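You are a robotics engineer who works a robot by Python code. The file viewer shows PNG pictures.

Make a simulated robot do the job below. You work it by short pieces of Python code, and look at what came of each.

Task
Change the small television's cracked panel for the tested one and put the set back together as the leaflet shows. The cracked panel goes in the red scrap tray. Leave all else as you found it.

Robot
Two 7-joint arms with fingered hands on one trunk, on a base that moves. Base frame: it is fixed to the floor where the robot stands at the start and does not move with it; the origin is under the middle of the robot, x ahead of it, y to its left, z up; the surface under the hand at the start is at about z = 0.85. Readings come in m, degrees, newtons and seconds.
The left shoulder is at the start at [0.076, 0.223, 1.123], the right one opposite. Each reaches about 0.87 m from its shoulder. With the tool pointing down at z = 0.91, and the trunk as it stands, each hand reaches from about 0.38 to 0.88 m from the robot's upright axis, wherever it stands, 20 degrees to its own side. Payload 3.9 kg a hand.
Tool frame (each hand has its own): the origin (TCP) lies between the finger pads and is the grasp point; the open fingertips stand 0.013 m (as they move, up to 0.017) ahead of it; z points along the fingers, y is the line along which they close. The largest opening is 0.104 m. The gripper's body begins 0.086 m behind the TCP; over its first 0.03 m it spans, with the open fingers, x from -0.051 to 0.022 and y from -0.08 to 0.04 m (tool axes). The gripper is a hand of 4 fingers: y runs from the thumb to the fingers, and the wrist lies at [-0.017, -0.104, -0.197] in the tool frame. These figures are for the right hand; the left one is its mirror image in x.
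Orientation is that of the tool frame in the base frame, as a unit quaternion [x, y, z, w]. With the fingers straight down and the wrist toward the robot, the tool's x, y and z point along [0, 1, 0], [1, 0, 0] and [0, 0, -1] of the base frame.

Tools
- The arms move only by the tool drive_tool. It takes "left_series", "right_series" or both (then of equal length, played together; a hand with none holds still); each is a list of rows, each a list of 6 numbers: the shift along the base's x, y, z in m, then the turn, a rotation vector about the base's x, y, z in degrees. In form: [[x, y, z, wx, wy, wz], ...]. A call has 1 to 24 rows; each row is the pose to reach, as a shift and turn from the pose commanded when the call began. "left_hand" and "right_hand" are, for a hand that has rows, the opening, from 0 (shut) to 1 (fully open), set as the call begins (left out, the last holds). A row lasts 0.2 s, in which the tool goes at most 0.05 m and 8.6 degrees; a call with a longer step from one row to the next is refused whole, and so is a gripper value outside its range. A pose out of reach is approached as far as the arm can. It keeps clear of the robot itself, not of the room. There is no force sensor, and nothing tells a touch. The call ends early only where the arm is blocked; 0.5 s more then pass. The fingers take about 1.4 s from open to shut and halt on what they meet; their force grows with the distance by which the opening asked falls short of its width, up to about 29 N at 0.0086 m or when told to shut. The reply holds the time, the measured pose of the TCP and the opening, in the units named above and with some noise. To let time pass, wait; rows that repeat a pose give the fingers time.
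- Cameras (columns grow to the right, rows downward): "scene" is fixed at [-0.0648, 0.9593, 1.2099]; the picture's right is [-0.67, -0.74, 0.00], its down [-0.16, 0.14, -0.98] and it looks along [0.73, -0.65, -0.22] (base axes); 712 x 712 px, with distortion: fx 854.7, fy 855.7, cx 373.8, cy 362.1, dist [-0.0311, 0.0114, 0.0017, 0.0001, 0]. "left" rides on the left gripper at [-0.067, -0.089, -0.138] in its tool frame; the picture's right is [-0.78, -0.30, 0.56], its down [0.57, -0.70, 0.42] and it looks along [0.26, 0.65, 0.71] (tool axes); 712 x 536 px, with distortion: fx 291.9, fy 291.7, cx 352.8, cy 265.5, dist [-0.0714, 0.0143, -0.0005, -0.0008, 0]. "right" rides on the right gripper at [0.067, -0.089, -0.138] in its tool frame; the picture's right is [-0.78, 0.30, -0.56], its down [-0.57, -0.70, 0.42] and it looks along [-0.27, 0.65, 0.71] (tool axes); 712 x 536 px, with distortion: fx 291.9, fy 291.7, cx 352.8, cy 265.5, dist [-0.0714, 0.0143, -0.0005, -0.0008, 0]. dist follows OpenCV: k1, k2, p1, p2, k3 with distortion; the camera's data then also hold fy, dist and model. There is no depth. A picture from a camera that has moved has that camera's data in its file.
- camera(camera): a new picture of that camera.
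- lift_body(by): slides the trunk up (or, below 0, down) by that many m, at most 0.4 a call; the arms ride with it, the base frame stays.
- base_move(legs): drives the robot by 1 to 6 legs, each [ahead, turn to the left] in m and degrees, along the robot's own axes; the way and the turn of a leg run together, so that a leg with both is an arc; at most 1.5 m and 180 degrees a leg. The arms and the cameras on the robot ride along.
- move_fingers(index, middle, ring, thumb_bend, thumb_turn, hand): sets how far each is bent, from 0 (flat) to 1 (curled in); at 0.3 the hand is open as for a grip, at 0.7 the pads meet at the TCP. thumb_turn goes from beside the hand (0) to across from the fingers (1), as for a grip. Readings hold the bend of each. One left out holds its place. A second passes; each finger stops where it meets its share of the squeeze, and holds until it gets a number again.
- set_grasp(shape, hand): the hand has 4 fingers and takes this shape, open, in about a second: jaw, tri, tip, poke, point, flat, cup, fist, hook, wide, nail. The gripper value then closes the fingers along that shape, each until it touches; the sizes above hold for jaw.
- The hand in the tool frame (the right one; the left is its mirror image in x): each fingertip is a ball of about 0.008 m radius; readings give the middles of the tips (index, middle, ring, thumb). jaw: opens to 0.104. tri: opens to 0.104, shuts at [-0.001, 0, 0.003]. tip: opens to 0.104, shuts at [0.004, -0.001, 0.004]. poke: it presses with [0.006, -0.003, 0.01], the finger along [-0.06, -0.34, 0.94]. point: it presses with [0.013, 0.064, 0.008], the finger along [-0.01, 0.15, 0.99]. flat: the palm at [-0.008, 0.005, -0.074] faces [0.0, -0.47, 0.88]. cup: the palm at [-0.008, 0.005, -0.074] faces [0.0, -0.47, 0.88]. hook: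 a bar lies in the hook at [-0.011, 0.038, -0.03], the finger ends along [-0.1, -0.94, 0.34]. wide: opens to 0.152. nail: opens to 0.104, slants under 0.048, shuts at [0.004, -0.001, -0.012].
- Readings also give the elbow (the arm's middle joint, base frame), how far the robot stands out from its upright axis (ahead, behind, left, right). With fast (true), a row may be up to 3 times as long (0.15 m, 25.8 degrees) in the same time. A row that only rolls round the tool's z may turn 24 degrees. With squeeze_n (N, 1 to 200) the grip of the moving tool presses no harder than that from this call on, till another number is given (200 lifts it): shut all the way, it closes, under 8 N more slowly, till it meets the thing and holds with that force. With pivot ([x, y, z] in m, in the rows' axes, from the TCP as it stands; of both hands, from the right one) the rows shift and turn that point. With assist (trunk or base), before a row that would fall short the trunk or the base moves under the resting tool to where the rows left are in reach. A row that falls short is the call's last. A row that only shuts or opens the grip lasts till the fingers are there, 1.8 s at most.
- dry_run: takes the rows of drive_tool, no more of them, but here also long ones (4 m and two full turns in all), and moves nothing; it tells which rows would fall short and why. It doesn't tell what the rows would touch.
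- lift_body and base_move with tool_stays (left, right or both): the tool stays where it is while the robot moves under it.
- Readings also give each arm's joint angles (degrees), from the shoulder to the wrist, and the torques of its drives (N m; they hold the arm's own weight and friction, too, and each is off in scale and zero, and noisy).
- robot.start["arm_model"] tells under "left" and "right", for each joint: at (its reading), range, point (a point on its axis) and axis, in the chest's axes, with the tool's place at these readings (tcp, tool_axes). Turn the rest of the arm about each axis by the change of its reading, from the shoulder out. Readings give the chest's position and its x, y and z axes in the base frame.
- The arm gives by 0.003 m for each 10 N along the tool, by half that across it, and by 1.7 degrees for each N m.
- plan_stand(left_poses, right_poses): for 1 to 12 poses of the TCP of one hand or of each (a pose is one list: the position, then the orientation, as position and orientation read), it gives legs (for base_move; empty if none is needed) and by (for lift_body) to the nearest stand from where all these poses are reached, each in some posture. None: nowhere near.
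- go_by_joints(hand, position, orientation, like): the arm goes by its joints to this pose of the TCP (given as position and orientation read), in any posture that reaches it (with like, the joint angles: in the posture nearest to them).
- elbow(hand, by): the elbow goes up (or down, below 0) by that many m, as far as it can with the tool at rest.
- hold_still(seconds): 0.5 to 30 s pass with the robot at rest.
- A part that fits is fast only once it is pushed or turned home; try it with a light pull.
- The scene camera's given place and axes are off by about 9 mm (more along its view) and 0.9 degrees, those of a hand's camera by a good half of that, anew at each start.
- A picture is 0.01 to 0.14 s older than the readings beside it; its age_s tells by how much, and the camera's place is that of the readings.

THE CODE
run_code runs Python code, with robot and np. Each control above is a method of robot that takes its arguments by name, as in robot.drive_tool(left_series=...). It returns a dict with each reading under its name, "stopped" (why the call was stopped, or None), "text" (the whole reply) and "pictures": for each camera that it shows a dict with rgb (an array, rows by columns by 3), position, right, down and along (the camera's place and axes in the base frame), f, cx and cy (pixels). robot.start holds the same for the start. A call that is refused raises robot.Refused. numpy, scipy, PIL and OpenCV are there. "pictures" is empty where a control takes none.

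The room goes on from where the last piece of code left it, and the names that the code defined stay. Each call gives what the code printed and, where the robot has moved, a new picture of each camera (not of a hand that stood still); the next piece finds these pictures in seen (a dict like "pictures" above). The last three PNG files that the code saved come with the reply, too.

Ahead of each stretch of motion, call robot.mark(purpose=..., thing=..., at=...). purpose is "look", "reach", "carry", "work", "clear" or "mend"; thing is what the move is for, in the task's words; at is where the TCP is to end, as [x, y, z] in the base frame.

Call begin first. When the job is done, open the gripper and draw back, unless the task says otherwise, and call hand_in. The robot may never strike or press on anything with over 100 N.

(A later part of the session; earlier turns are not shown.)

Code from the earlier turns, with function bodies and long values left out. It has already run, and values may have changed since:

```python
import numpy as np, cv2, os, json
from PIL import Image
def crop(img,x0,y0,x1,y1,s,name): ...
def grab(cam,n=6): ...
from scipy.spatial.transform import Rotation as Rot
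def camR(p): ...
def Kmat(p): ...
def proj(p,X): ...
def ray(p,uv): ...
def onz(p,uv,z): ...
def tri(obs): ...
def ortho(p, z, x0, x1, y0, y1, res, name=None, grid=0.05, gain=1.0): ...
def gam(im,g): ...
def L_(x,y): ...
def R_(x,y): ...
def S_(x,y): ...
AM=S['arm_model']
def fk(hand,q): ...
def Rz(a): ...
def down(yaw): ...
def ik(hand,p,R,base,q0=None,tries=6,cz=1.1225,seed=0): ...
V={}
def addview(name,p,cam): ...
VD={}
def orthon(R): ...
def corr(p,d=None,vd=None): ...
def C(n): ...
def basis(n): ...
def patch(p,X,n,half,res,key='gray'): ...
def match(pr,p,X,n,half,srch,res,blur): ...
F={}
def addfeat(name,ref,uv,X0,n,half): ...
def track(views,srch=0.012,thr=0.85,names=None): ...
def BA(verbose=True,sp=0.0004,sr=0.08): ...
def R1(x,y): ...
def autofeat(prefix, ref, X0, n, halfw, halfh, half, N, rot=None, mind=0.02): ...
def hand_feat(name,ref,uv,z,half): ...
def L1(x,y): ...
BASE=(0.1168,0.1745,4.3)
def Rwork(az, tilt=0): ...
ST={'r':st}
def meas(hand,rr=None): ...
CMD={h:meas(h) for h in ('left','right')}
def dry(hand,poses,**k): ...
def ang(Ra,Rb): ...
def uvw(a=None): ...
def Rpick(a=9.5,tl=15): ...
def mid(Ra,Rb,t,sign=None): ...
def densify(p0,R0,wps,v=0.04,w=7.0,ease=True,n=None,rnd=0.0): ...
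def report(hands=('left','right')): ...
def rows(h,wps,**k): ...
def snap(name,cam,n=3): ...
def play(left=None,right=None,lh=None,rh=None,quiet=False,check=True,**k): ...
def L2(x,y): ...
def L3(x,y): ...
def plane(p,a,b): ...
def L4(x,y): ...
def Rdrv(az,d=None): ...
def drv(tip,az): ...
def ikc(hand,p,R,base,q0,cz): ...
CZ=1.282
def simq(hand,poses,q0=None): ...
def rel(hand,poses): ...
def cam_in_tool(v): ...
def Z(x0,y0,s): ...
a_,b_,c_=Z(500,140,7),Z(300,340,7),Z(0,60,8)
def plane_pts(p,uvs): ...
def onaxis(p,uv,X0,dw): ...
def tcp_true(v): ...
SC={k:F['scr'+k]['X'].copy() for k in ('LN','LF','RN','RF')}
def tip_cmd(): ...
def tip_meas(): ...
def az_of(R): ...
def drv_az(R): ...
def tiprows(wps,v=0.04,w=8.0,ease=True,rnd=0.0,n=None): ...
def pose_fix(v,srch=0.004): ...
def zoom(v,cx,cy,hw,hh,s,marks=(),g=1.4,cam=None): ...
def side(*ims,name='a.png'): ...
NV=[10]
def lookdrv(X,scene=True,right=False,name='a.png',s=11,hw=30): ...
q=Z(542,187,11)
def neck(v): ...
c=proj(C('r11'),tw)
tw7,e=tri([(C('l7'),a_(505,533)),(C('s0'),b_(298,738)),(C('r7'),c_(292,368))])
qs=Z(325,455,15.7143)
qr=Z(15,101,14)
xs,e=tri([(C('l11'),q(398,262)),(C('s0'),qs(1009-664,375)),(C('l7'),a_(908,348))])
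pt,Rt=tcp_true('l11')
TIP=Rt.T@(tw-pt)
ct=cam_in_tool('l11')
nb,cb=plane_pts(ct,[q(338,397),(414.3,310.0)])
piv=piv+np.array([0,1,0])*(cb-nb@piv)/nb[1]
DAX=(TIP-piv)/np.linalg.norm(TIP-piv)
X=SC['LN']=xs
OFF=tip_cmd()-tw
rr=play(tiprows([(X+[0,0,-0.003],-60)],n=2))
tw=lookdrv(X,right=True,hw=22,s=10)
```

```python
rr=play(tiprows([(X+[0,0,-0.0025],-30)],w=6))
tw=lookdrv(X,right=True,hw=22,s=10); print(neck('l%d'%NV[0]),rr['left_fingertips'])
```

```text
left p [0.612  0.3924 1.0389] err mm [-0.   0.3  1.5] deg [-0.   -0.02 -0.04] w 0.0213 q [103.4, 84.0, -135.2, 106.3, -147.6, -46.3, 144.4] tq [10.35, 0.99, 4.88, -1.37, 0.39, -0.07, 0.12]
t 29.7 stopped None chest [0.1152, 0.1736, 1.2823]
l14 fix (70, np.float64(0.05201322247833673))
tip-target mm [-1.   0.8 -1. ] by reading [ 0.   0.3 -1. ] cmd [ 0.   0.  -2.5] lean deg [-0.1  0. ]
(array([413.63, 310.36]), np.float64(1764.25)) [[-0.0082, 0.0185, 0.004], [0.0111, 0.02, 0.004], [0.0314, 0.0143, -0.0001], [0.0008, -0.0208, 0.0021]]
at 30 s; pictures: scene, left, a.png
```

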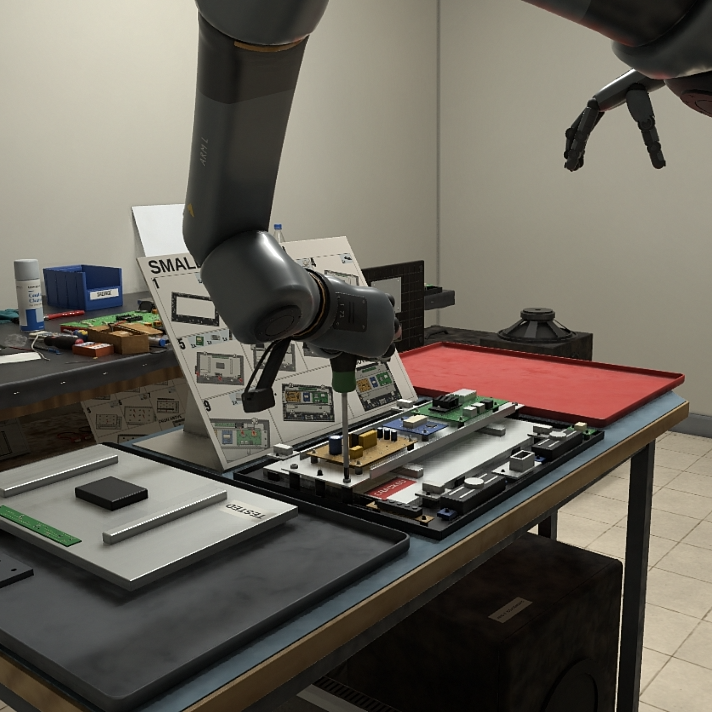

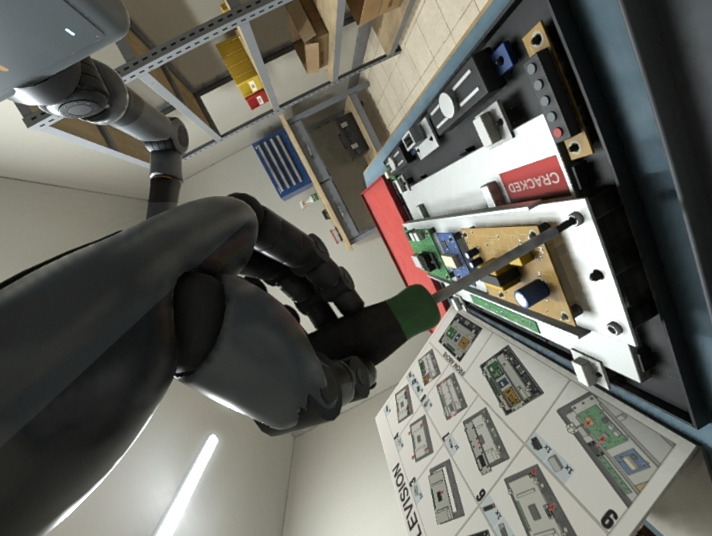

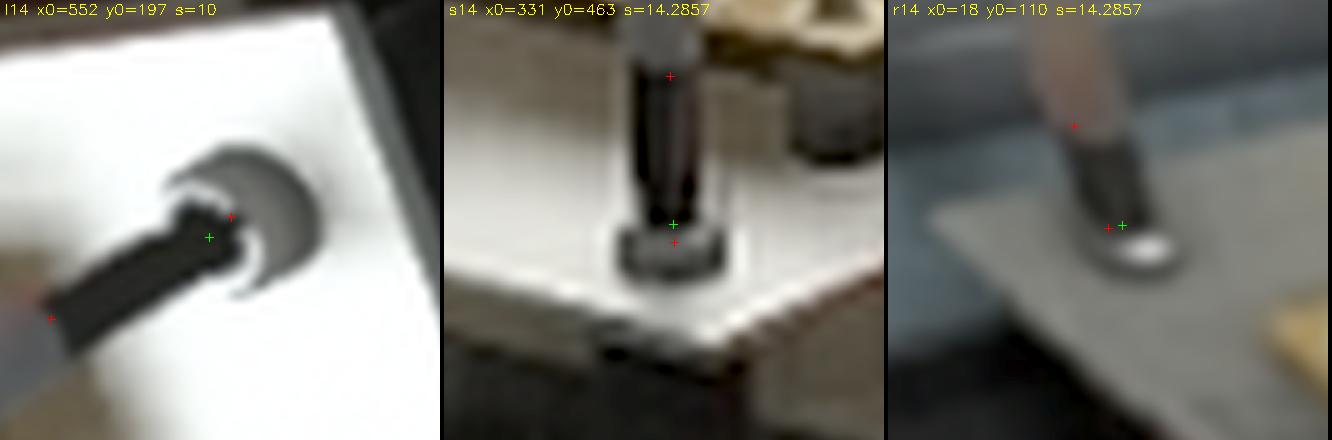

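```python
rr=play(tiprows([(X+[0,0,-0.002],120)],w=8))
tw=lookdrv(X,right=True,hw=22,s=10); print(neck('l%d'%NV[0]),rr['left_fingertips'])
side(*[zoom(v,346,476,10,14,20) for v in('s0','s13','s14','s15')],name='b.png')
```

```text
left p [0.6223 0.3799 1.0373] err mm [-0.7  0.8 -0.6] deg [-0.03 -0.14  0.05] w 0.02 q [99.8, 23.7, -117.9, 93.7, 78.5, -115.2, 79.8] tq [14.69, 4.6, 5.14, -2.21, -0.56, -0.48, 0.21]
t 34.3 stopped None chest [0.1159, 0.1741, 1.2786]
l15 fix (7, np.float64(0.052678685566874606))
tip-target mm [-0.5  1.  -2. ] by reading [-0.4  0.7 -2.6] cmd [ 0.  0. -2.] lean deg [ 0.1 -0. ]
(array([414.29, 310.56]), np.float64(1806.9375)) [[-0.0077, 0.017, 0.0042], [0.0109, 0.0189, 0.0034], [0.0314, 0.0143, -0.0001], [0.0008, -0.0208, 0.0021]]
at 34 s; pictures: scene, left, a.png, b.png
```

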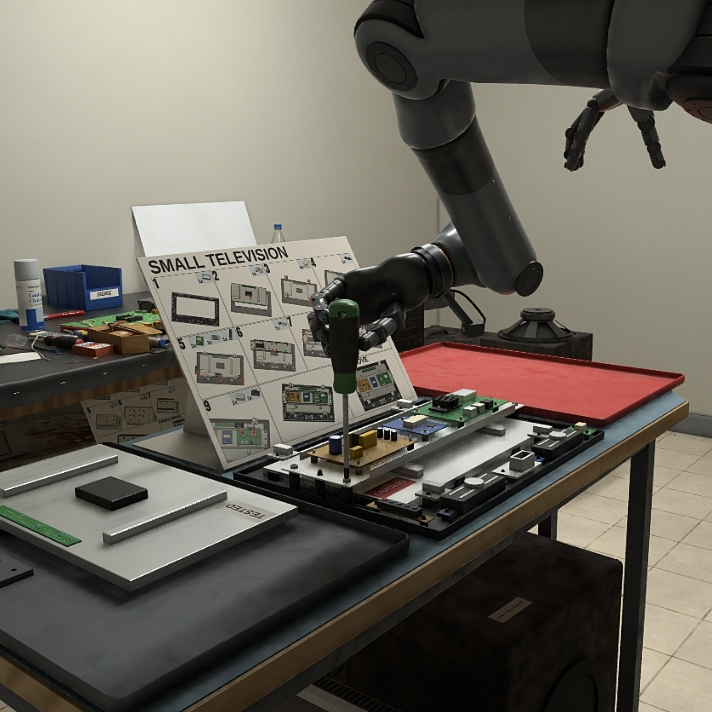

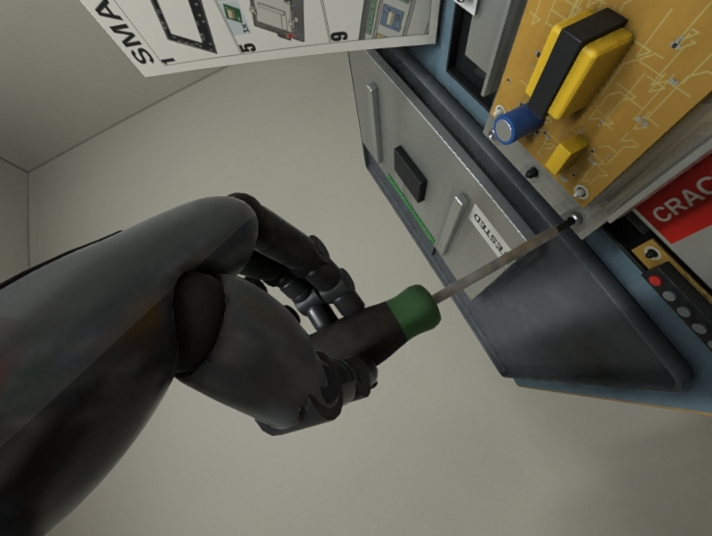

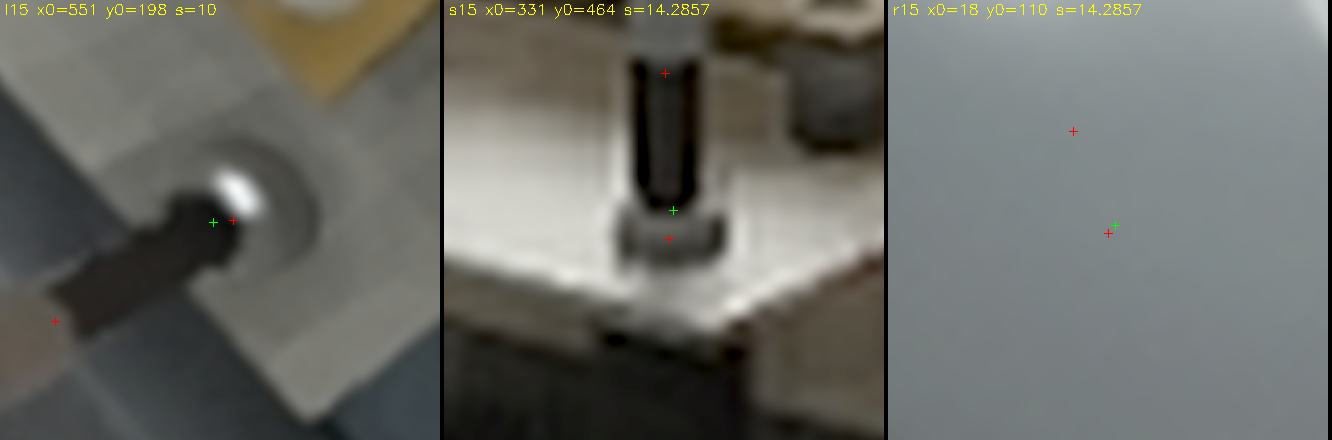

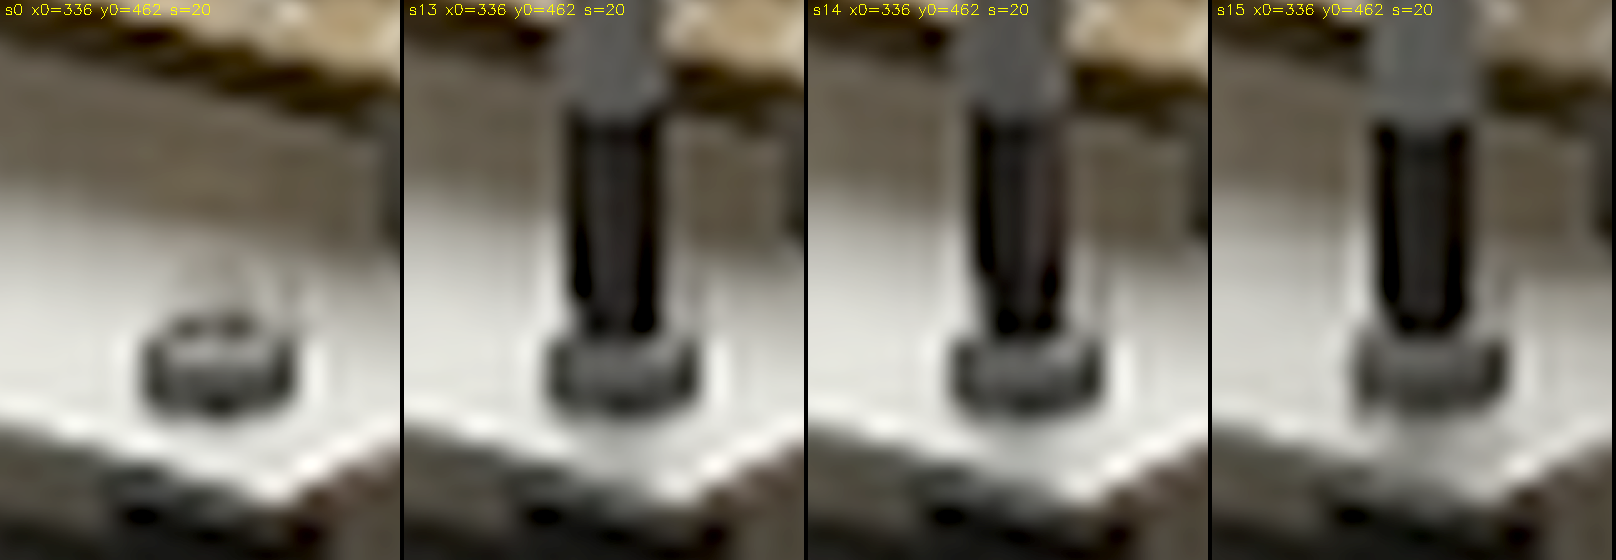

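```python
rr=play(tiprows([(X+[0,0,0.004],118,0.004),(X+[0,0,0.006],30),(X+[0,0,0.004],-60)],w=8.4))
tw=lookdrv(X,right=True,hw=22,s=10); print(neck('l%d'%NV[0]),rr['left_fingertips'])
side(*[zoom(v,346,476,10,14,20) for v in('s0','s11','s15','s16')],name='b.png')
```

```text
left p [0.6154 0.3952 1.0428] err mm [-0.1  0.2 -1.1] deg [0.03 0.14 0.05] w 0.0193 q [99.9, 67.4, -132.6, 82.9, -160.3, -78.1, 149.4] tq [16.13, 2.84, 5.68, -2.92, 0.74, -0.7, 0.08]
t 39.6 stopped None chest [0.1172, 0.173, 1.2818]
l16 fix (36, np.float64(0.15303101887201365))
tip-target mm [-0.6 -1.   2.3] by reading [-0.5  0.2  2.9] cmd [0. 0. 4.] lean deg [-0.1  0.1]
(array([415.24, 317.68]), np.float64(1661.1875)) [[-0.008, 0.0146, 0.0033], [0.0101, 0.0177, 0.0037], [0.0313, 0.0132, 0.0008], [-0.0001, -0.0196, 0.0022]]
at 40 s; pictures: scene, left, a.png, b.png
```

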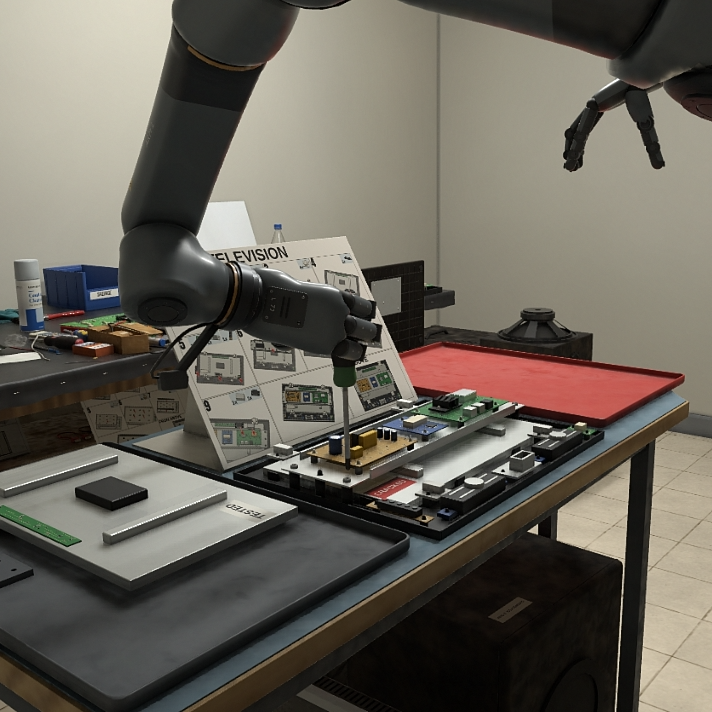

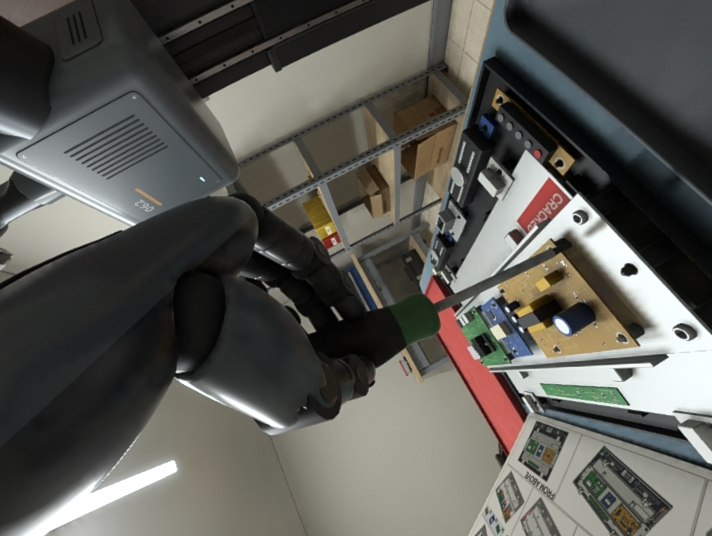

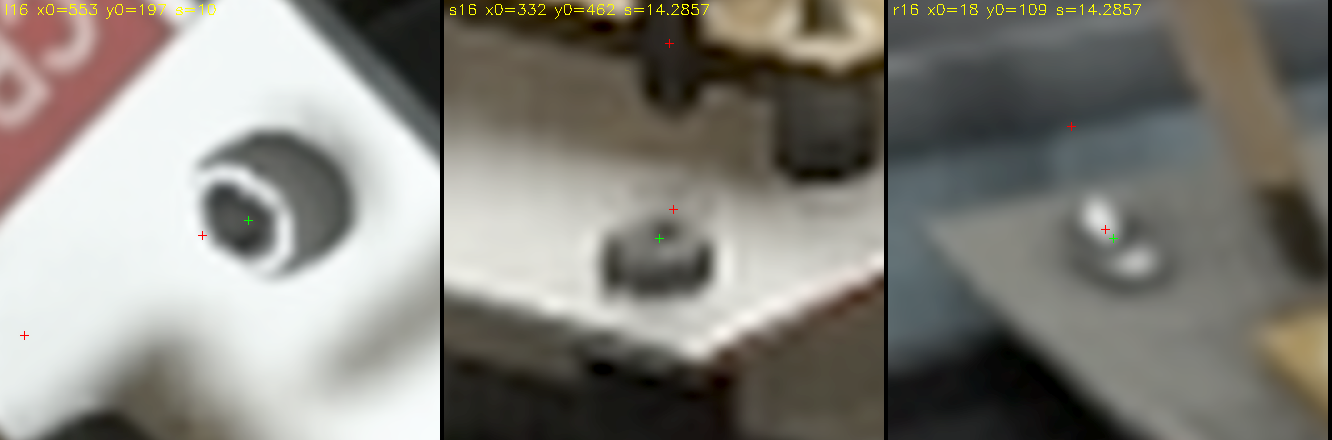

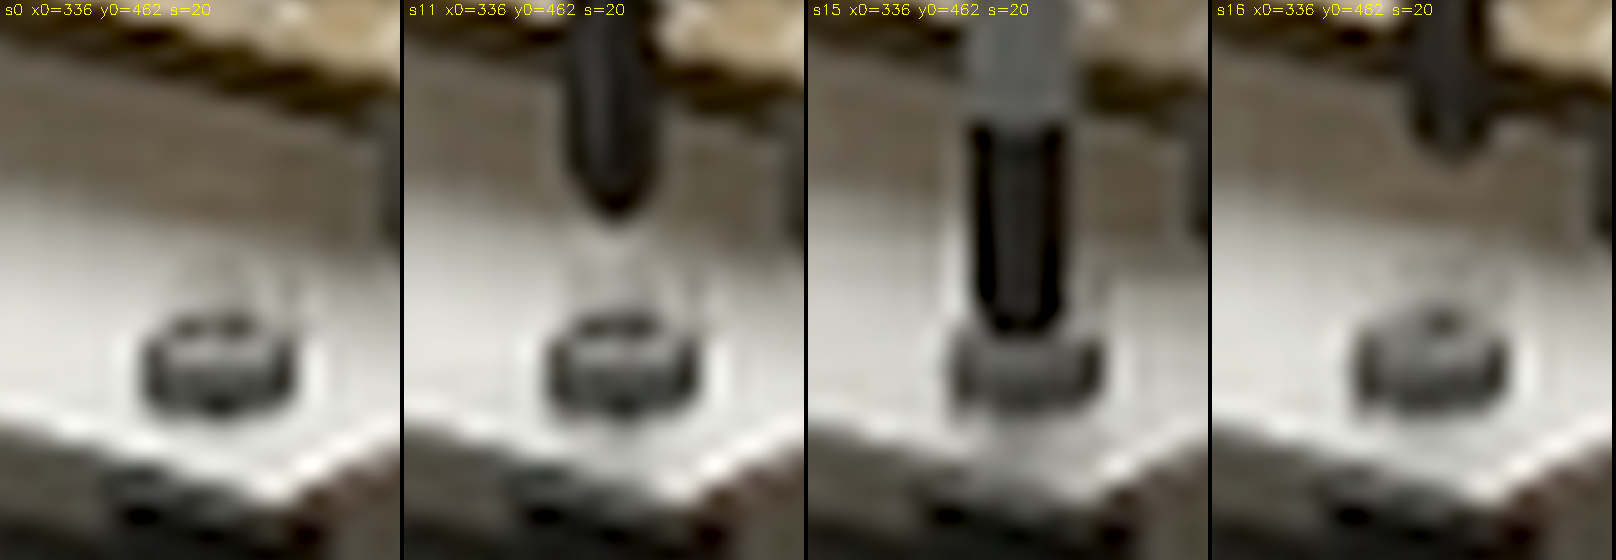

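```python
side(zoom('l16',500,280,85,60,5,g=1.6),zoom('s16',347,410,30,70,5,g=1.8),zoom('r16',30,70,30,70,5,g=1.8),name='a.png')
def Rlevel(az,tilt=0): return Rwork(az,tilt)
print(ST['r']['right_joint angles'])
P=np.array([0.54,0.48,1.06])
for az in (60,80,100,120):
    R=Rlevel(az,0); p=P-R@np.array([0,0.02,-0.05])
    print(az,round(ang(R,CMD['right'][1])),dry('right',[(p-0.10*R[:,2],R),(p,R)]).split('\n')[0])
    print(simq('right',densify(*CMD['right'],[(p-0.10*R[:,2],R),(p,R)],v=0.1,w=20))[-1])
```

```text
[5.2, 85.1, 22.7, 112.5, -89.1, 80.9, -172.1]
60 101 right hand would fall short: row 1, 2 (row 1: joint 4 at its end (1 is at the shoulder); short by 0.311 m and 53.0 degrees; another posture of the arm reaches the last pose; with assist the robot looks for a place from which the rows are in reach)
(np.float64(0.97), [11, -21, -61, 62, -98, -48, -170])
80 94 right hand would fall short: row 2 (row 2: the arm would meet the robot's body; short by 0.091 m and 0.0 degrees; another posture of the arm reaches the last pose; with assist the robot looks for a place from which the rows are in reach)
(np.float64(0.47), [-7, -21, -41, 83, -162, 1, -128])
100 91 every row is in reach
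(np.float64(0.0), [23, 2, -51, 87, -159, 8, -92])
120 90 right hand would fall short: row 1, 2 (row 1: joint 7 at its end (1 is at the shoulder); short by 0.023 m and 4.0 degrees; another posture of the arm reaches the last pose; with assist the robot looks for a place from which the rows are in reach)
(np.float64(1.11), [18, -4, -45, 78, -90, 29, -170])
at 40 s; pictures: scene, a.png
```

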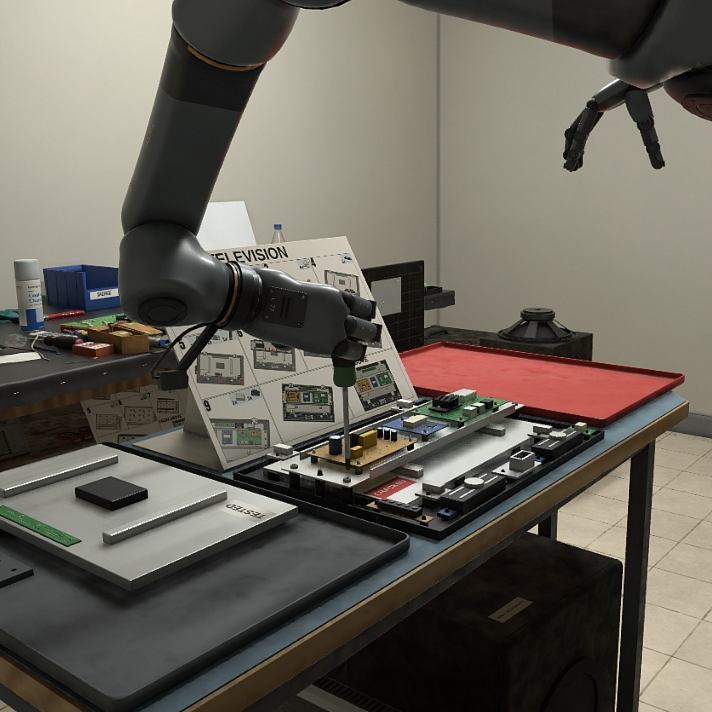

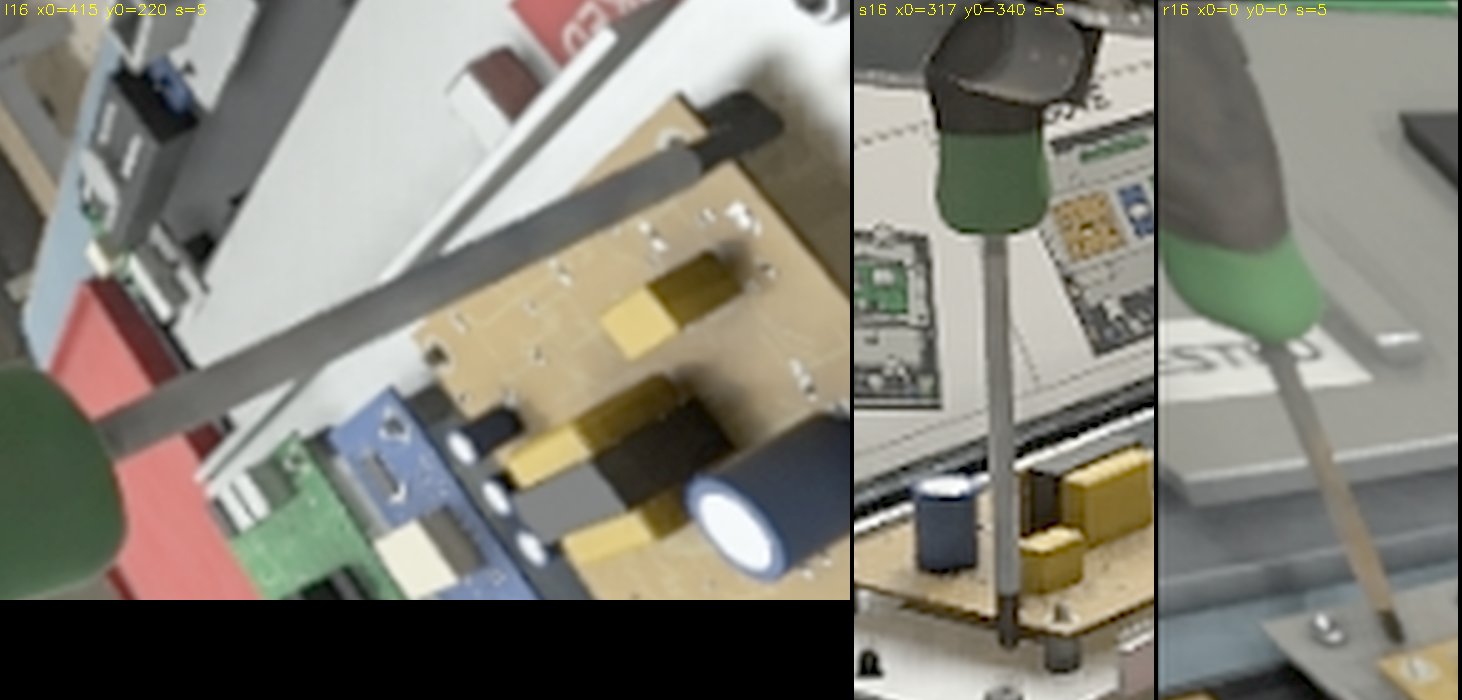

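```python
zl,zs,zr=Z(415,220,5),Z(317,340,5),Z(0,0,5)
tw,e=tri([(C('l16'),zl(772,118)),(C('s0'),zs(1009-854,642)),(C('r16'),zr(1396-1158,638))]); print(tw,e)
nw,e=tri([(C('l16'),zl(85,452)),(C('s0'),zs(993-854,230)),(C('r16'),zr(1268-1158,325))]); print(nw,e,np.linalg.norm(nw-tw))
pt,Rt=tcp_true('l16'); TIP=Rt.T@(tw-pt); DAX=Rt.T@(tw-nw)/np.linalg.norm(tw-nw); print(TIP,DAX,TIP+DAX*(-TIP[0]/DAX[0]))
def allik(hand,p,R,n=30,cz=None):
    sols=[]; rg=np.array(AM[hand]['range']); rng=np.random.default_rng(1)
    for i in range(n):
        q=rg[:,0]+(rg[:,1]-rg[:,0])*rng.uniform(.15,.85,7)
        for _ in range(3): e,q=ikc(hand,p,R,BASE,q,cz or CZ)
        if e<0.05 and all(np.abs(q-s_).max()>25 for s_ in sols): sols.append(q)
    out=[]
    for q in sols:
        el=fk(hand,q)[2][3]; out.append((int(np.minimum(q-rg[:,0],rg[:,1]-q).min()),np.round(q).astype(int).tolist(),np.round(el,2).tolist()))
    return sorted(out,reverse=True)
def Rflip(az): R=Rwork(az,0); return R@np.diag([-1,-1,1.])
P=np.array([0.55,0.42,1.08])
for nm,f,azs in(('up',Rlevel,(70,100,130)),('down',Rflip,(0,30,60))):
    for az in azs:
        R=f(az); p=P-R@np.array([0,0.02,-0.05]); print(nm,az,allik('right',p,R,16)[:4])
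```

```text
[0.63104628 0.37536592 0.89025869] [array([-0.1,  1.2]), array([0.1, 0.4]), array([-0.4, -0.1])]
[0.62563017 0.38099602 0.98953012] [array([2. , 0.6]), array([ 0.8, -0.3]), array([-0.8, -0.7])] 0.09957835117654955
[-0.13670933  0.00745722  0.07036299] [-0.92118977  0.06173072  0.38418581] [ 0.         -0.00170394  0.01334782]
up 70 [(26, [22, 4, -62, 107, 132, 50, -29], [0.2, -0.21, -0.26]), (15, [64, 10, -101, 93, -36, -77, -157], [0.34, -0.2, -0.13]), (4, [-15, -18, -45, 104, 144, 15, -78], [0.03, -0.11, -0.26]), (2, [4, -8, -59, 87, -82, -32, 170], [0.1, -0.16, -0.28])]
up 100 [(32, [63, 26, -96, 95, -62, -38, -139], [0.34, -0.27, -0.12]), (31, [18, 10, -48, 95, -133, 9, -117], [0.18, -0.25, -0.27]), (28, [11, 5, -59, 100, -16, -12, 118], [0.14, -0.22, -0.28]), (17, [-1, -5, -52, 106, 18, -21, 69], [0.08, -0.17, -0.29])]
up 130 [(44, [52, 29, -83, 100, 33, 14, 111], [0.32, -0.3, -0.15]), (40, [64, 32, -91, 104, 68, 18, 86], [0.35, -0.3, -0.1]), (31, [44, 26, -76, 93, -2, 17, 140], [0.29, -0.29, -0.18]), (25, [73, 29, -90, 86, -139, -26, -55], [0.37, -0.27, -0.06])]
down 0 [(35, [36, 13, -76, 98, -52, -54, -1], [0.26, -0.24, -0.23]), (12, [2, -5, -45, 111, 151, 29, 114], [0.1, -0.18, -0.29]), (11, [-3, -11, -55, 95, -68, -23, -33], [0.07, -0.14, -0.28])]
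down 30 [(47, [55, 29, -82, 96, -68, -22, 40], [0.33, -0.3, -0.14]), (41, [31, 19, -65, 99, -41, -10, -14], [0.24, -0.28, -0.23]), (39, [27, 16, -49, 96, -123, 10, 65], [0.23, -0.27, -0.24]), (36, [22, 13, -60, 104, -9, -14, -56], [0.2, -0.26, -0.26])]
down 60 [(50, [54, 28, -79, 91, 6, 22, -38], [0.33, -0.29, -0.14]), (46, [46, 23, -69, 85, -22, 26, -18], [0.3, -0.28, -0.18]), (38, [37, 15, -55, 80, -49, 35, -2], [0.27, -0.26, -0.22]), (29, [85, 29, -97, 82, -134, -34, 131], [0.38, -0.25, -0.0])]
at 40 s; pictures: none, as the robot has not moved
```

```python
HT=np.array([0.55,0.47,0.975])
def hookpose(hand,axis_pt,az,yz,xoff=0.0):
    R=Rwork(az,0) if hand=='left' else Rflip(az)
    return (np.array(axis_pt,float)-R@np.array([xoff,yz[0],yz[1]]),R)
pr,Rr_=hookpose('right',HT+[0,0,0.055],60,(0.012,-0.055))
print(allik('right',pr,Rr_,12)[:3])
Lr=tiprows([(tip_cmd()+[-0.005,0.01,0.04],-57),(HT,-35)],v=0.03,w=6,rnd=0.7)
robot.mark(purpose="mend",thing="screwdriver (slipping in the fingertips)",at=list(np.round(Lr[-1][0],3)))
rr=play(Lr,squeeze_n=5)
print(rr['left_fingertips'])
tw=lookdrv(HT,right=False,hw=30,s=8); print(neck('l%d'%NV[0]))
```

```text
[(34, [48, 11, -75, 71, -10, 27, -33], [0.3, -0.22, -0.19]), (26, [38, 4, -59, 65, -43, 35, -15], [0.27, -0.2, -0.22]), (19, [77, 15, -92, 67, -144, -33, 135], [0.37, -0.2, -0.06])]
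Traceback (most recent call last):
  File "code40", line 9, in <module>
    rr=play(Lr,squeeze_n=5)
  File "code16", line 10, in play
    if 'fall short' in tx: raise RuntimeError(tx)
                           ^^^^^^^^^^^^^^^^^^^^^^
RuntimeError: left hand would fall short: row 4, 5, 6, 7 (row 4: joint 3, 5 at its end (1 is at the shoulder); short by 0.007 m and 1.0 degrees; another posture of the arm reaches the last pose; with assist the robot looks for a place from which the rows are in reach)
left fingertips at the last pose, as now bent (base frame): [[0.53, 0.465, 1.119], [0.535, 0.457, 1.136], [0.54, 0.456, 1.156], [0.553, 0.491, 1.129]]
at 40 s; pictures: scene
```

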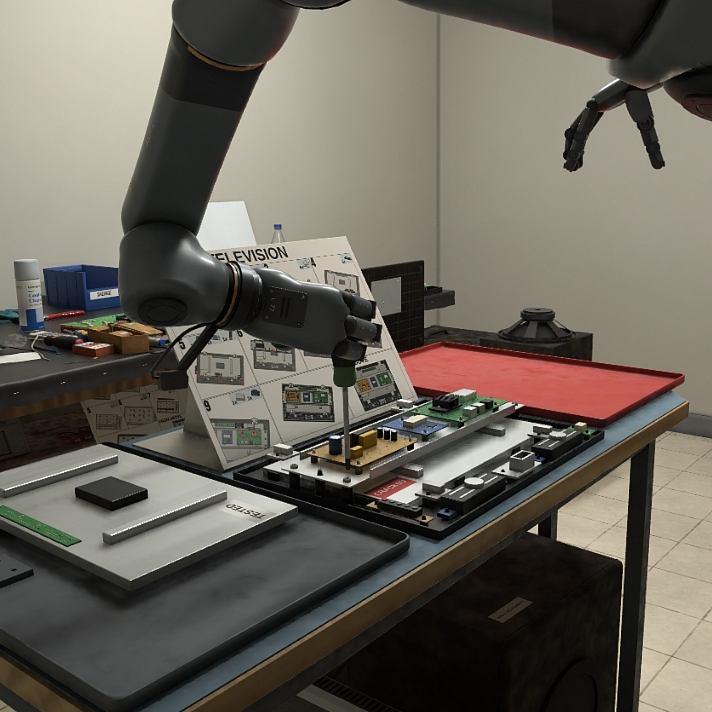

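```python
for HTc in ([0.55,0.47,0.975],[0.60,0.44,0.975],[0.62,0.40,0.975],[0.58,0.40,0.975]):
    HTc=np.array(HTc)
    for az in (-60,-45,-30,-15):
        Lr=tiprows([(tip_cmd()+[-0.005,0.005,0.03],-57),(HTc,az)],v=0.03,w=6,rnd=0.7)
        hp=hookpose('left',HTc+[0,0,0.152],az,(0.012,-0.055))
        a=dry('left',Lr).split('\n')[0]; b=dry('left',Lr+[(Lr[-1][0]-0.03*hp[1][:,2],hp[1]),hp]).split('\n')[0]
        print(HTc,az,a[:70],'|',b[:90])
```

```text
[0.55  0.47  0.975] -60 left hand would fall short: row 5, 6, 7 (row 5: joint 3, 5 at its end  | left hand would fall short: row 5, 6, 7, 8 (row 5: joint 3, 5 at its end (1 is at the shou
[0.55  0.47  0.975] -45 left hand would fall short: row 4, 5, 6, 7 (row 4: joint 3, 5 at its e | left hand would fall short: row 4, 5, 6, 7, 8 (row 4: joint 3, 5 at its end (1 is at the s
[0.55  0.47  0.975] -30 left hand would fall short: row 4, 5, 6, 7 (row 4: joint 3, 5 at its e | left hand would fall short: row 4, 5, 6, 7, 8 (row 4: joint 3, 5 at its end (1 is at the s
[0.55  0.47  0.975] -15 left hand would fall short: row 5, 6, 7, 8, 9, 10 (row 5: joint 3, 5 a | left hand would fall short: row 5, 6, 7, 8, 9, 10, 11, 12 (row 5: joint 3, 5 at its end (1
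[0.6   0.44  0.975] -60 every row is in reach | every row is in reach
[0.6   0.44  0.975] -45 left hand would fall short: row 5, 6 (row 5: joint 3, 5 at its end (1  | left hand would fall short: row 5, 6 (row 5: joint 3, 5 at its end (1 is at the shoulder);
[0.6   0.44  0.975] -30 left hand would fall short: row 5, 6, 7 (row 5: joint 3, 5 at its end  | left hand would fall short: row 5, 6, 7, 8 (row 5: joint 3, 5 at its end (1 is at the shou
[0.6   0.44  0.975] -15 left hand would fall short: row 7, 8, 9, 10 (row 7: joint 3, 5 at its  | left hand would fall short: row 7, 8, 9, 10, 11 (row 7: joint 3, 5 at its end (1 is at the
[0.62  0.4   0.975] -60 every row is in reach | every row is in reach
[0.62  0.4   0.975] -45 every row is in reach | every row is in reach
[0.62  0.4   0.975] -30 left hand would fall short: row 7 (row 7: joint 3, 5, 7 at its end (1  | left hand would fall short: row 7 (row 7: joint 3, 5, 7 at its end (1 is at the shoulder);
[0.62  0.4   0.975] -15 left hand would fall short: row 9, 10 (row 9: joint 3, 5, 7 at its end | left hand would fall short: row 9, 10 (row 9: joint 3, 5, 7 at its end (1 is at the should
[0.58  0.4   0.975] -60 every row is in reach | every row is in reach
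[0.58  0.4   0.975] -45 left hand would fall short: row 4, 5 (row 4: joint 3, 5 at its end (1  | left hand would fall short: row 4, 5, 6 (row 4: joint 3, 5 at its end (1 is at the shoulde
[0.58  0.4   0.975] -30 left hand would fall short: row 5, 6, 7 (row 5: joint 3, 5 at its end  | left hand would fall short: row 5, 6, 7, 8 (row 5: joint 3, 5 at its end (1 is at the shou
[0.58  0.4   0.975] -15 left hand would fall short: row 7, 8, 9, 10 (row 7: joint 3, 5 at its  | left hand would fall short: row 7, 8, 9, 10, 11 (row 7: joint 3, 5 at its end (1 is at the
at 40 s; pictures: scene
```

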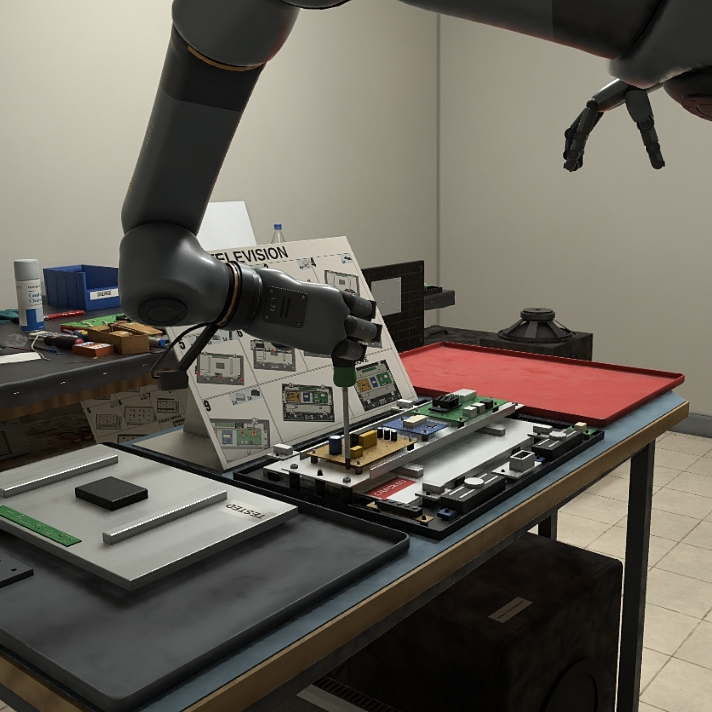

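```python
HT=np.array([0.60,0.42,0.985])
Lr=tiprows([(tip_cmd()+[-0.005,0.005,0.03],-59),(HT,-60)],v=0.03,w=6,rnd=0.7)
robot.mark(purpose="mend",thing="screwdriver (slipping in the fingertips)",at=list(np.round(Lr[-1][0],3)))
rr=play(Lr,squeeze_n=5)
print(rr['left_fingertips'])
tw=lookdrv(HT,right=False,hw=30,s=8); print(neck('l%d'%NV[0]))
```

```text
left p [0.5911 0.4324 1.1388] err mm [-1.2  2.5  0.4] deg [-0.14  0.02  0.03] w 0.0235 q [121.8, 77.7, -144.8, 90.9, -164.0, -82.9, 161.5] tq [13.25, -1.76, 6.64, -3.93, 0.83, -0.66, 0.0]
t 41.0 stopped None chest [0.117, 0.1729, 1.2818]
[[-0.0083, 0.0158, 0.0029], [0.011, 0.0181, 0.0025], [0.0315, 0.0128, -0.0002], [0.0, -0.021, 0.0031]]
l17 fix (43, np.float64(0.09078245839234))
tip-target mm [-3.3  1.8  0.5] by reading [-1.3  2.2  0.4] cmd [0. 0. 0.] lean deg [ 0.  -0.2]
(array([416.21, 317.07]), np.float64(1655.4375))
at 41 s; pictures: scene, left, a.png
```

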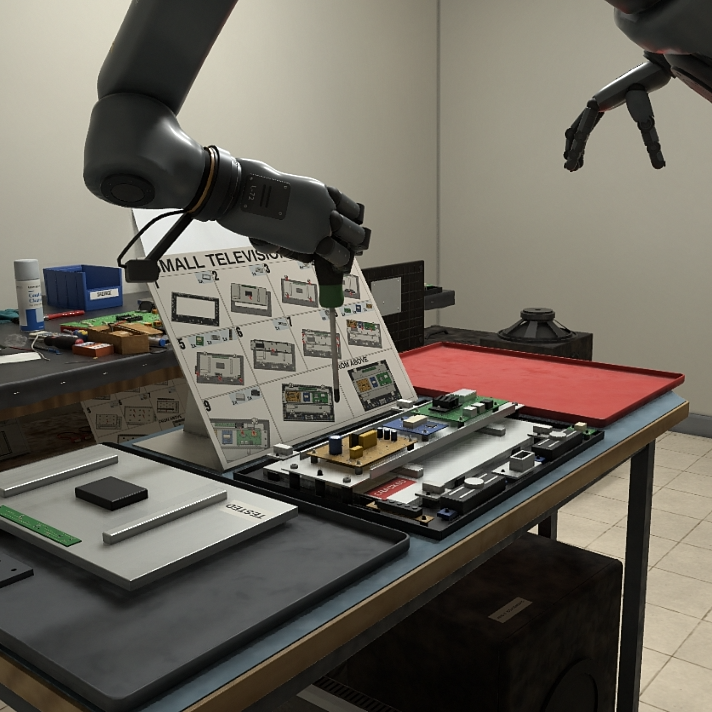

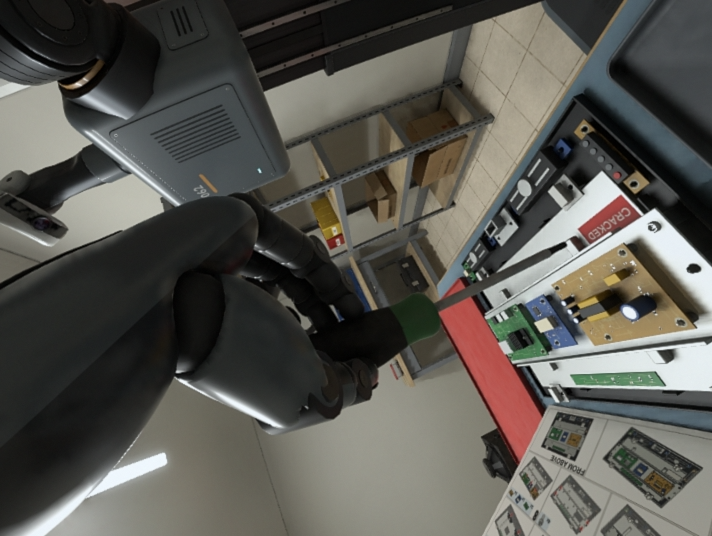

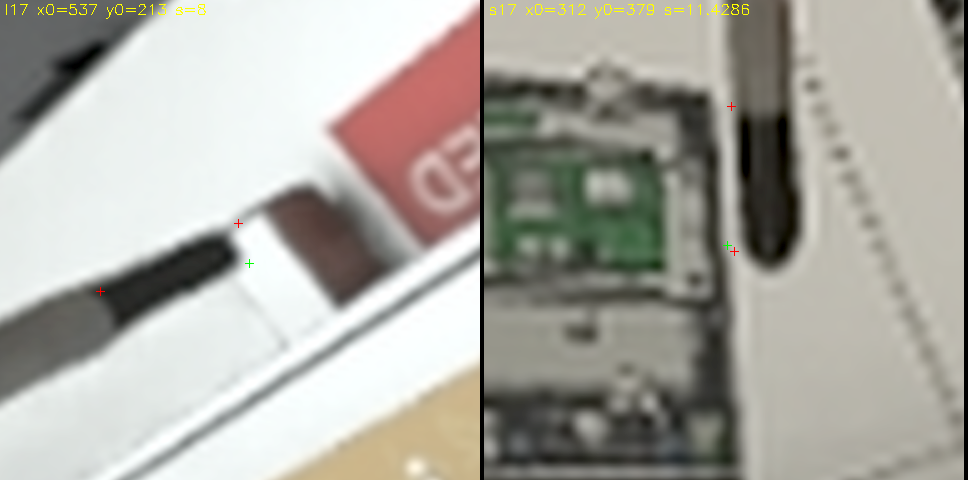

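```python
def brg(a): return np.array([np.cos(np.radians(a)),np.sin(np.radians(a)),0])
pr,Rr_=hookpose('right',HT+[0,0,0.055],60,(0.012,-0.055))
ppre=pr+0.11*brg(215)+[0,0,0.005]
sols=allik('right',ppre,Rr_,16); print(sols)
def world(hand,q):
    p,R,Pj=fk(hand,q); Rb=Rz(BASE[2]); o=np.array([BASE[0],BASE[1],CZ]); return Rb@p+o,Rb@R,Pj@Rb.T+o
q0=np.array(ST['r']['right_joint angles']); q1=np.array(sols[0][1],float)
for t_ in np.linspace(0,1,9):
    p,R,Pj=world('right',q0+(q1-q0)*t_); print(np.round(p,2),'cam',np.round(p+R@[0.067,-0.089,-0.138],2),'wrist',np.round(Pj[5],2),'elbow',np.round(Pj[3],2))
```

```text
[(46, [38, 33, -71, 98, -19, 24, -27], [0.26, -0.34, -0.19]), (45, [24, 23, -53, 92, -54, 37, -4], [0.21, -0.3, -0.24]), (37, [82, 36, -104, 93, -126, -37, 117], [0.37, -0.3, -0.01]), (22, [16, 16, -40, 112, 92, -46, -149], [0.18, -0.28, -0.27]), (2, [52, 39, -68, 106, 161, -19, 170], [0.31, -0.35, -0.13])]
[ 0.6  -0.1   1.23] cam [ 0.5  -0.07  1.37] wrist [ 0.51 -0.15  1.43] elbow [ 0.26 -0.33  1.27]
[ 0.61 -0.03  1.2 ] cam [ 0.53 -0.05  1.37] wrist [ 0.54 -0.15  1.38] elbow [ 0.28 -0.32  1.24]
[0.61 0.04 1.2 ] cam [ 0.58 -0.04  1.36] wrist [ 0.57 -0.14  1.33] elbow [ 0.3  -0.31  1.2 ]
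[0.61 0.1  1.2 ] cam [ 0.63 -0.03  1.33] wrist [ 0.59 -0.11  1.28] elbow [ 0.32 -0.29  1.17]
[0.62 0.15 1.2 ] cam [ 0.67 -0.    1.27] wrist [ 0.6  -0.07  1.23] elbow [ 0.34 -0.27  1.15]
[0.63 0.21 1.19] cam [0.69 0.04 1.2 ] wrist [ 0.61 -0.01  1.18] elbow [ 0.36 -0.24  1.13]
[0.63 0.27 1.16] cam [0.68 0.11 1.12] wrist [0.6  0.05 1.14] elbow [ 0.38 -0.21  1.11]
[0.6  0.34 1.11] cam [0.64 0.18 1.04] wrist [0.58 0.11 1.1 ] elbow [ 0.39 -0.18  1.1 ]
[0.55 0.4  1.05] cam [0.56 0.24 0.98] wrist [0.54 0.18 1.07] elbow [ 0.41 -0.14  1.09]
at 41 s; pictures: none, as the robot has not moved
```

```python
p0r=np.array([0.53,0.27,1.05])
sols=allik('right',p0r,Rr_,12); print(sols[:3])
like=min(sols,key=lambda s_:np.abs(np.array(s_[1])-[38,33,-71,98,-19,24,-27]).sum())[1]; print(like)
robot.mark(purpose="mend",thing="screwdriver (right hand holds its shaft)",at=list(np.round(pr,3)))
rr=robot.set_grasp(shape='hook',hand='right'); ST['r']=rr; print(rr['right_fingertips'],rr['right_bend'],rr['right_width'])
rr=robot.go_by_joints(hand='right',position=[float(x) for x in p0r],orientation=[float(x) for x in Rot.from_matrix(Rr_).as_quat()],like=[float(x) for x in like]); ST['r']=rr
CMD['right']=(p0r,Rr_); report(); print(rr['left_fingertips'])
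snap('r18','right');snap('l18','left');snap('s18','scene'); print(neck('l18'))
```

```text
[(39, [0, 21, -26, 104, -73, 64, 5], [0.1, -0.31, -0.27]), (34, [18, 49, -54, 110, -34, 38, -17], [0.17, -0.42, -0.19]), (31, [86, 56, -115, 108, -129, -47, 115], [0.33, -0.38, 0.04])]
[18, 49, -54, 110, -34, 38, -17]
[[0.0103, 0.0345, -0.0156], [-0.0111, 0.0388, -0.009], [-0.0323, 0.0344, -0.0133], [0.0501, 0.0468, -0.0414]] [0.59, 0.51, 0.54, 0.76, 0.13] 0.0399
left p [0.5942 0.4325 1.1386] err mm [1.9 2.6 0.2] deg [-0.19 -0.06  0.06] w 0.0233 q [121.4, 77.5, -144.7, 90.7, -163.9, -82.9, 161.3] tq [13.41, -1.75, 6.44, -3.87, 0.77, -0.6, 0.05]
right p [0.5306 0.2715 1.0507] err mm [0.6 1.5 0.7] deg [ 0.03  0.11 -0.02] w 0.0399 q [18.4, 48.8, -54.9, 109.9, -33.2, 38.0, -17.6] tq [10.62, 3.95, 6.18, 4.97, 0.19, 0.33, 0.18]
t 45.9 stopped None chest [0.117, 0.1737, 1.2824]
[[-0.0083, 0.0158, 0.0029], [0.0108, 0.0178, 0.0041], [0.0313, 0.0136, 0.0002], [0.0, -0.021, 0.0031]]
(array([416.32, 317.43]), np.float64(1625.1875))
at 46 s; pictures: scene, right
```

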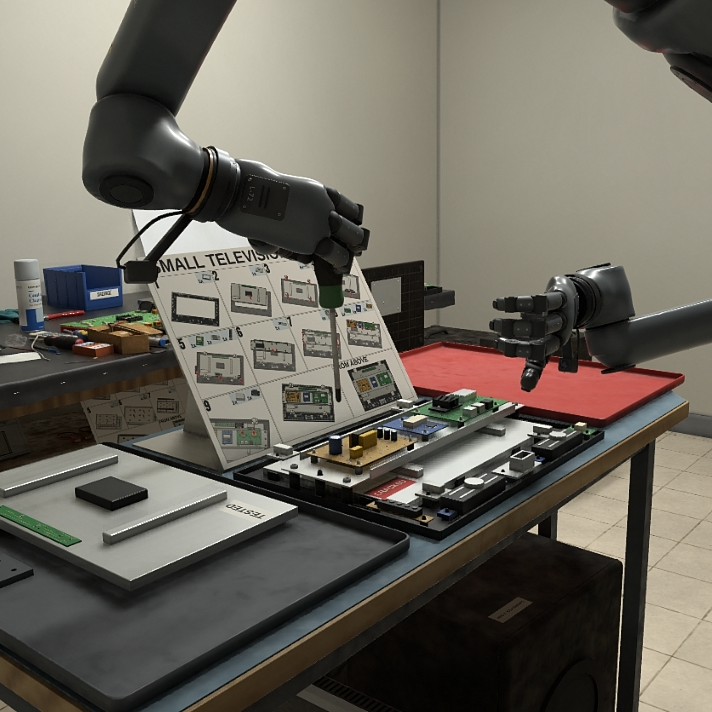

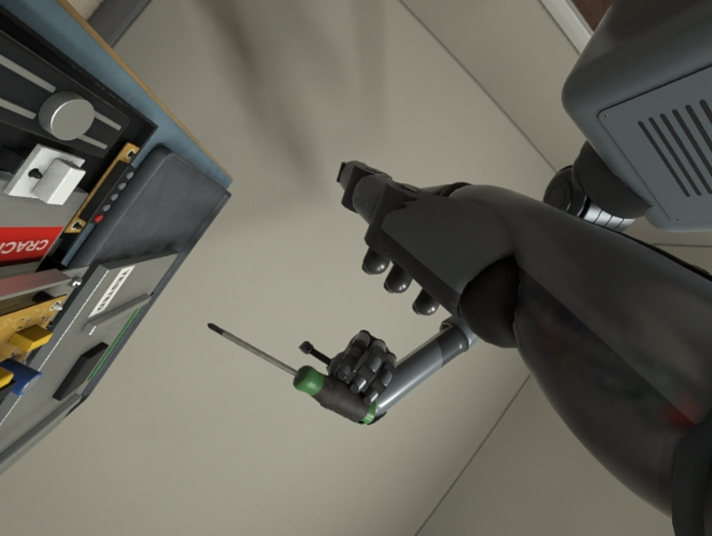

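```python
pose_fix('l18');pose_fix('r18')
pt,Rt=tcp_true('r18')
def marks(v,pts_): 
    p=C(v); return [(proj(p,pt+Rt@np.array(x)),c) for x,c in pts_]
mk=[((x,0.012,-0.055),(255,0,0)) for x in np.linspace(-0.06,0.08,8)]+[(f,(0,255,0)) for f in ST['r']['right_fingertips']]+[((-0.008,0.005,-0.074),(255,255,0))]
c=proj(C('l18'),pt+Rt@[0,0,-0.07]); c2=proj(C('s18'),pt+Rt@[0,0,-0.07])
side(zoom('l18',c[0],c[1],90,90,4,marks('l18',mk),g=2.0),zoom('s18',c2[0],c2[1],90,90,4,marks('s18',mk),g=2.0),name='a.png')
side(zoom('r18',380,290,190,150,3.5,marks('r18',mk),g=2.0),name='b.png')
Image.fromarray(gam(V['l18']['rgb'],1.5)).save('c.png')
```

```text
at 46 s; pictures: a.png, b.png, c.png
```

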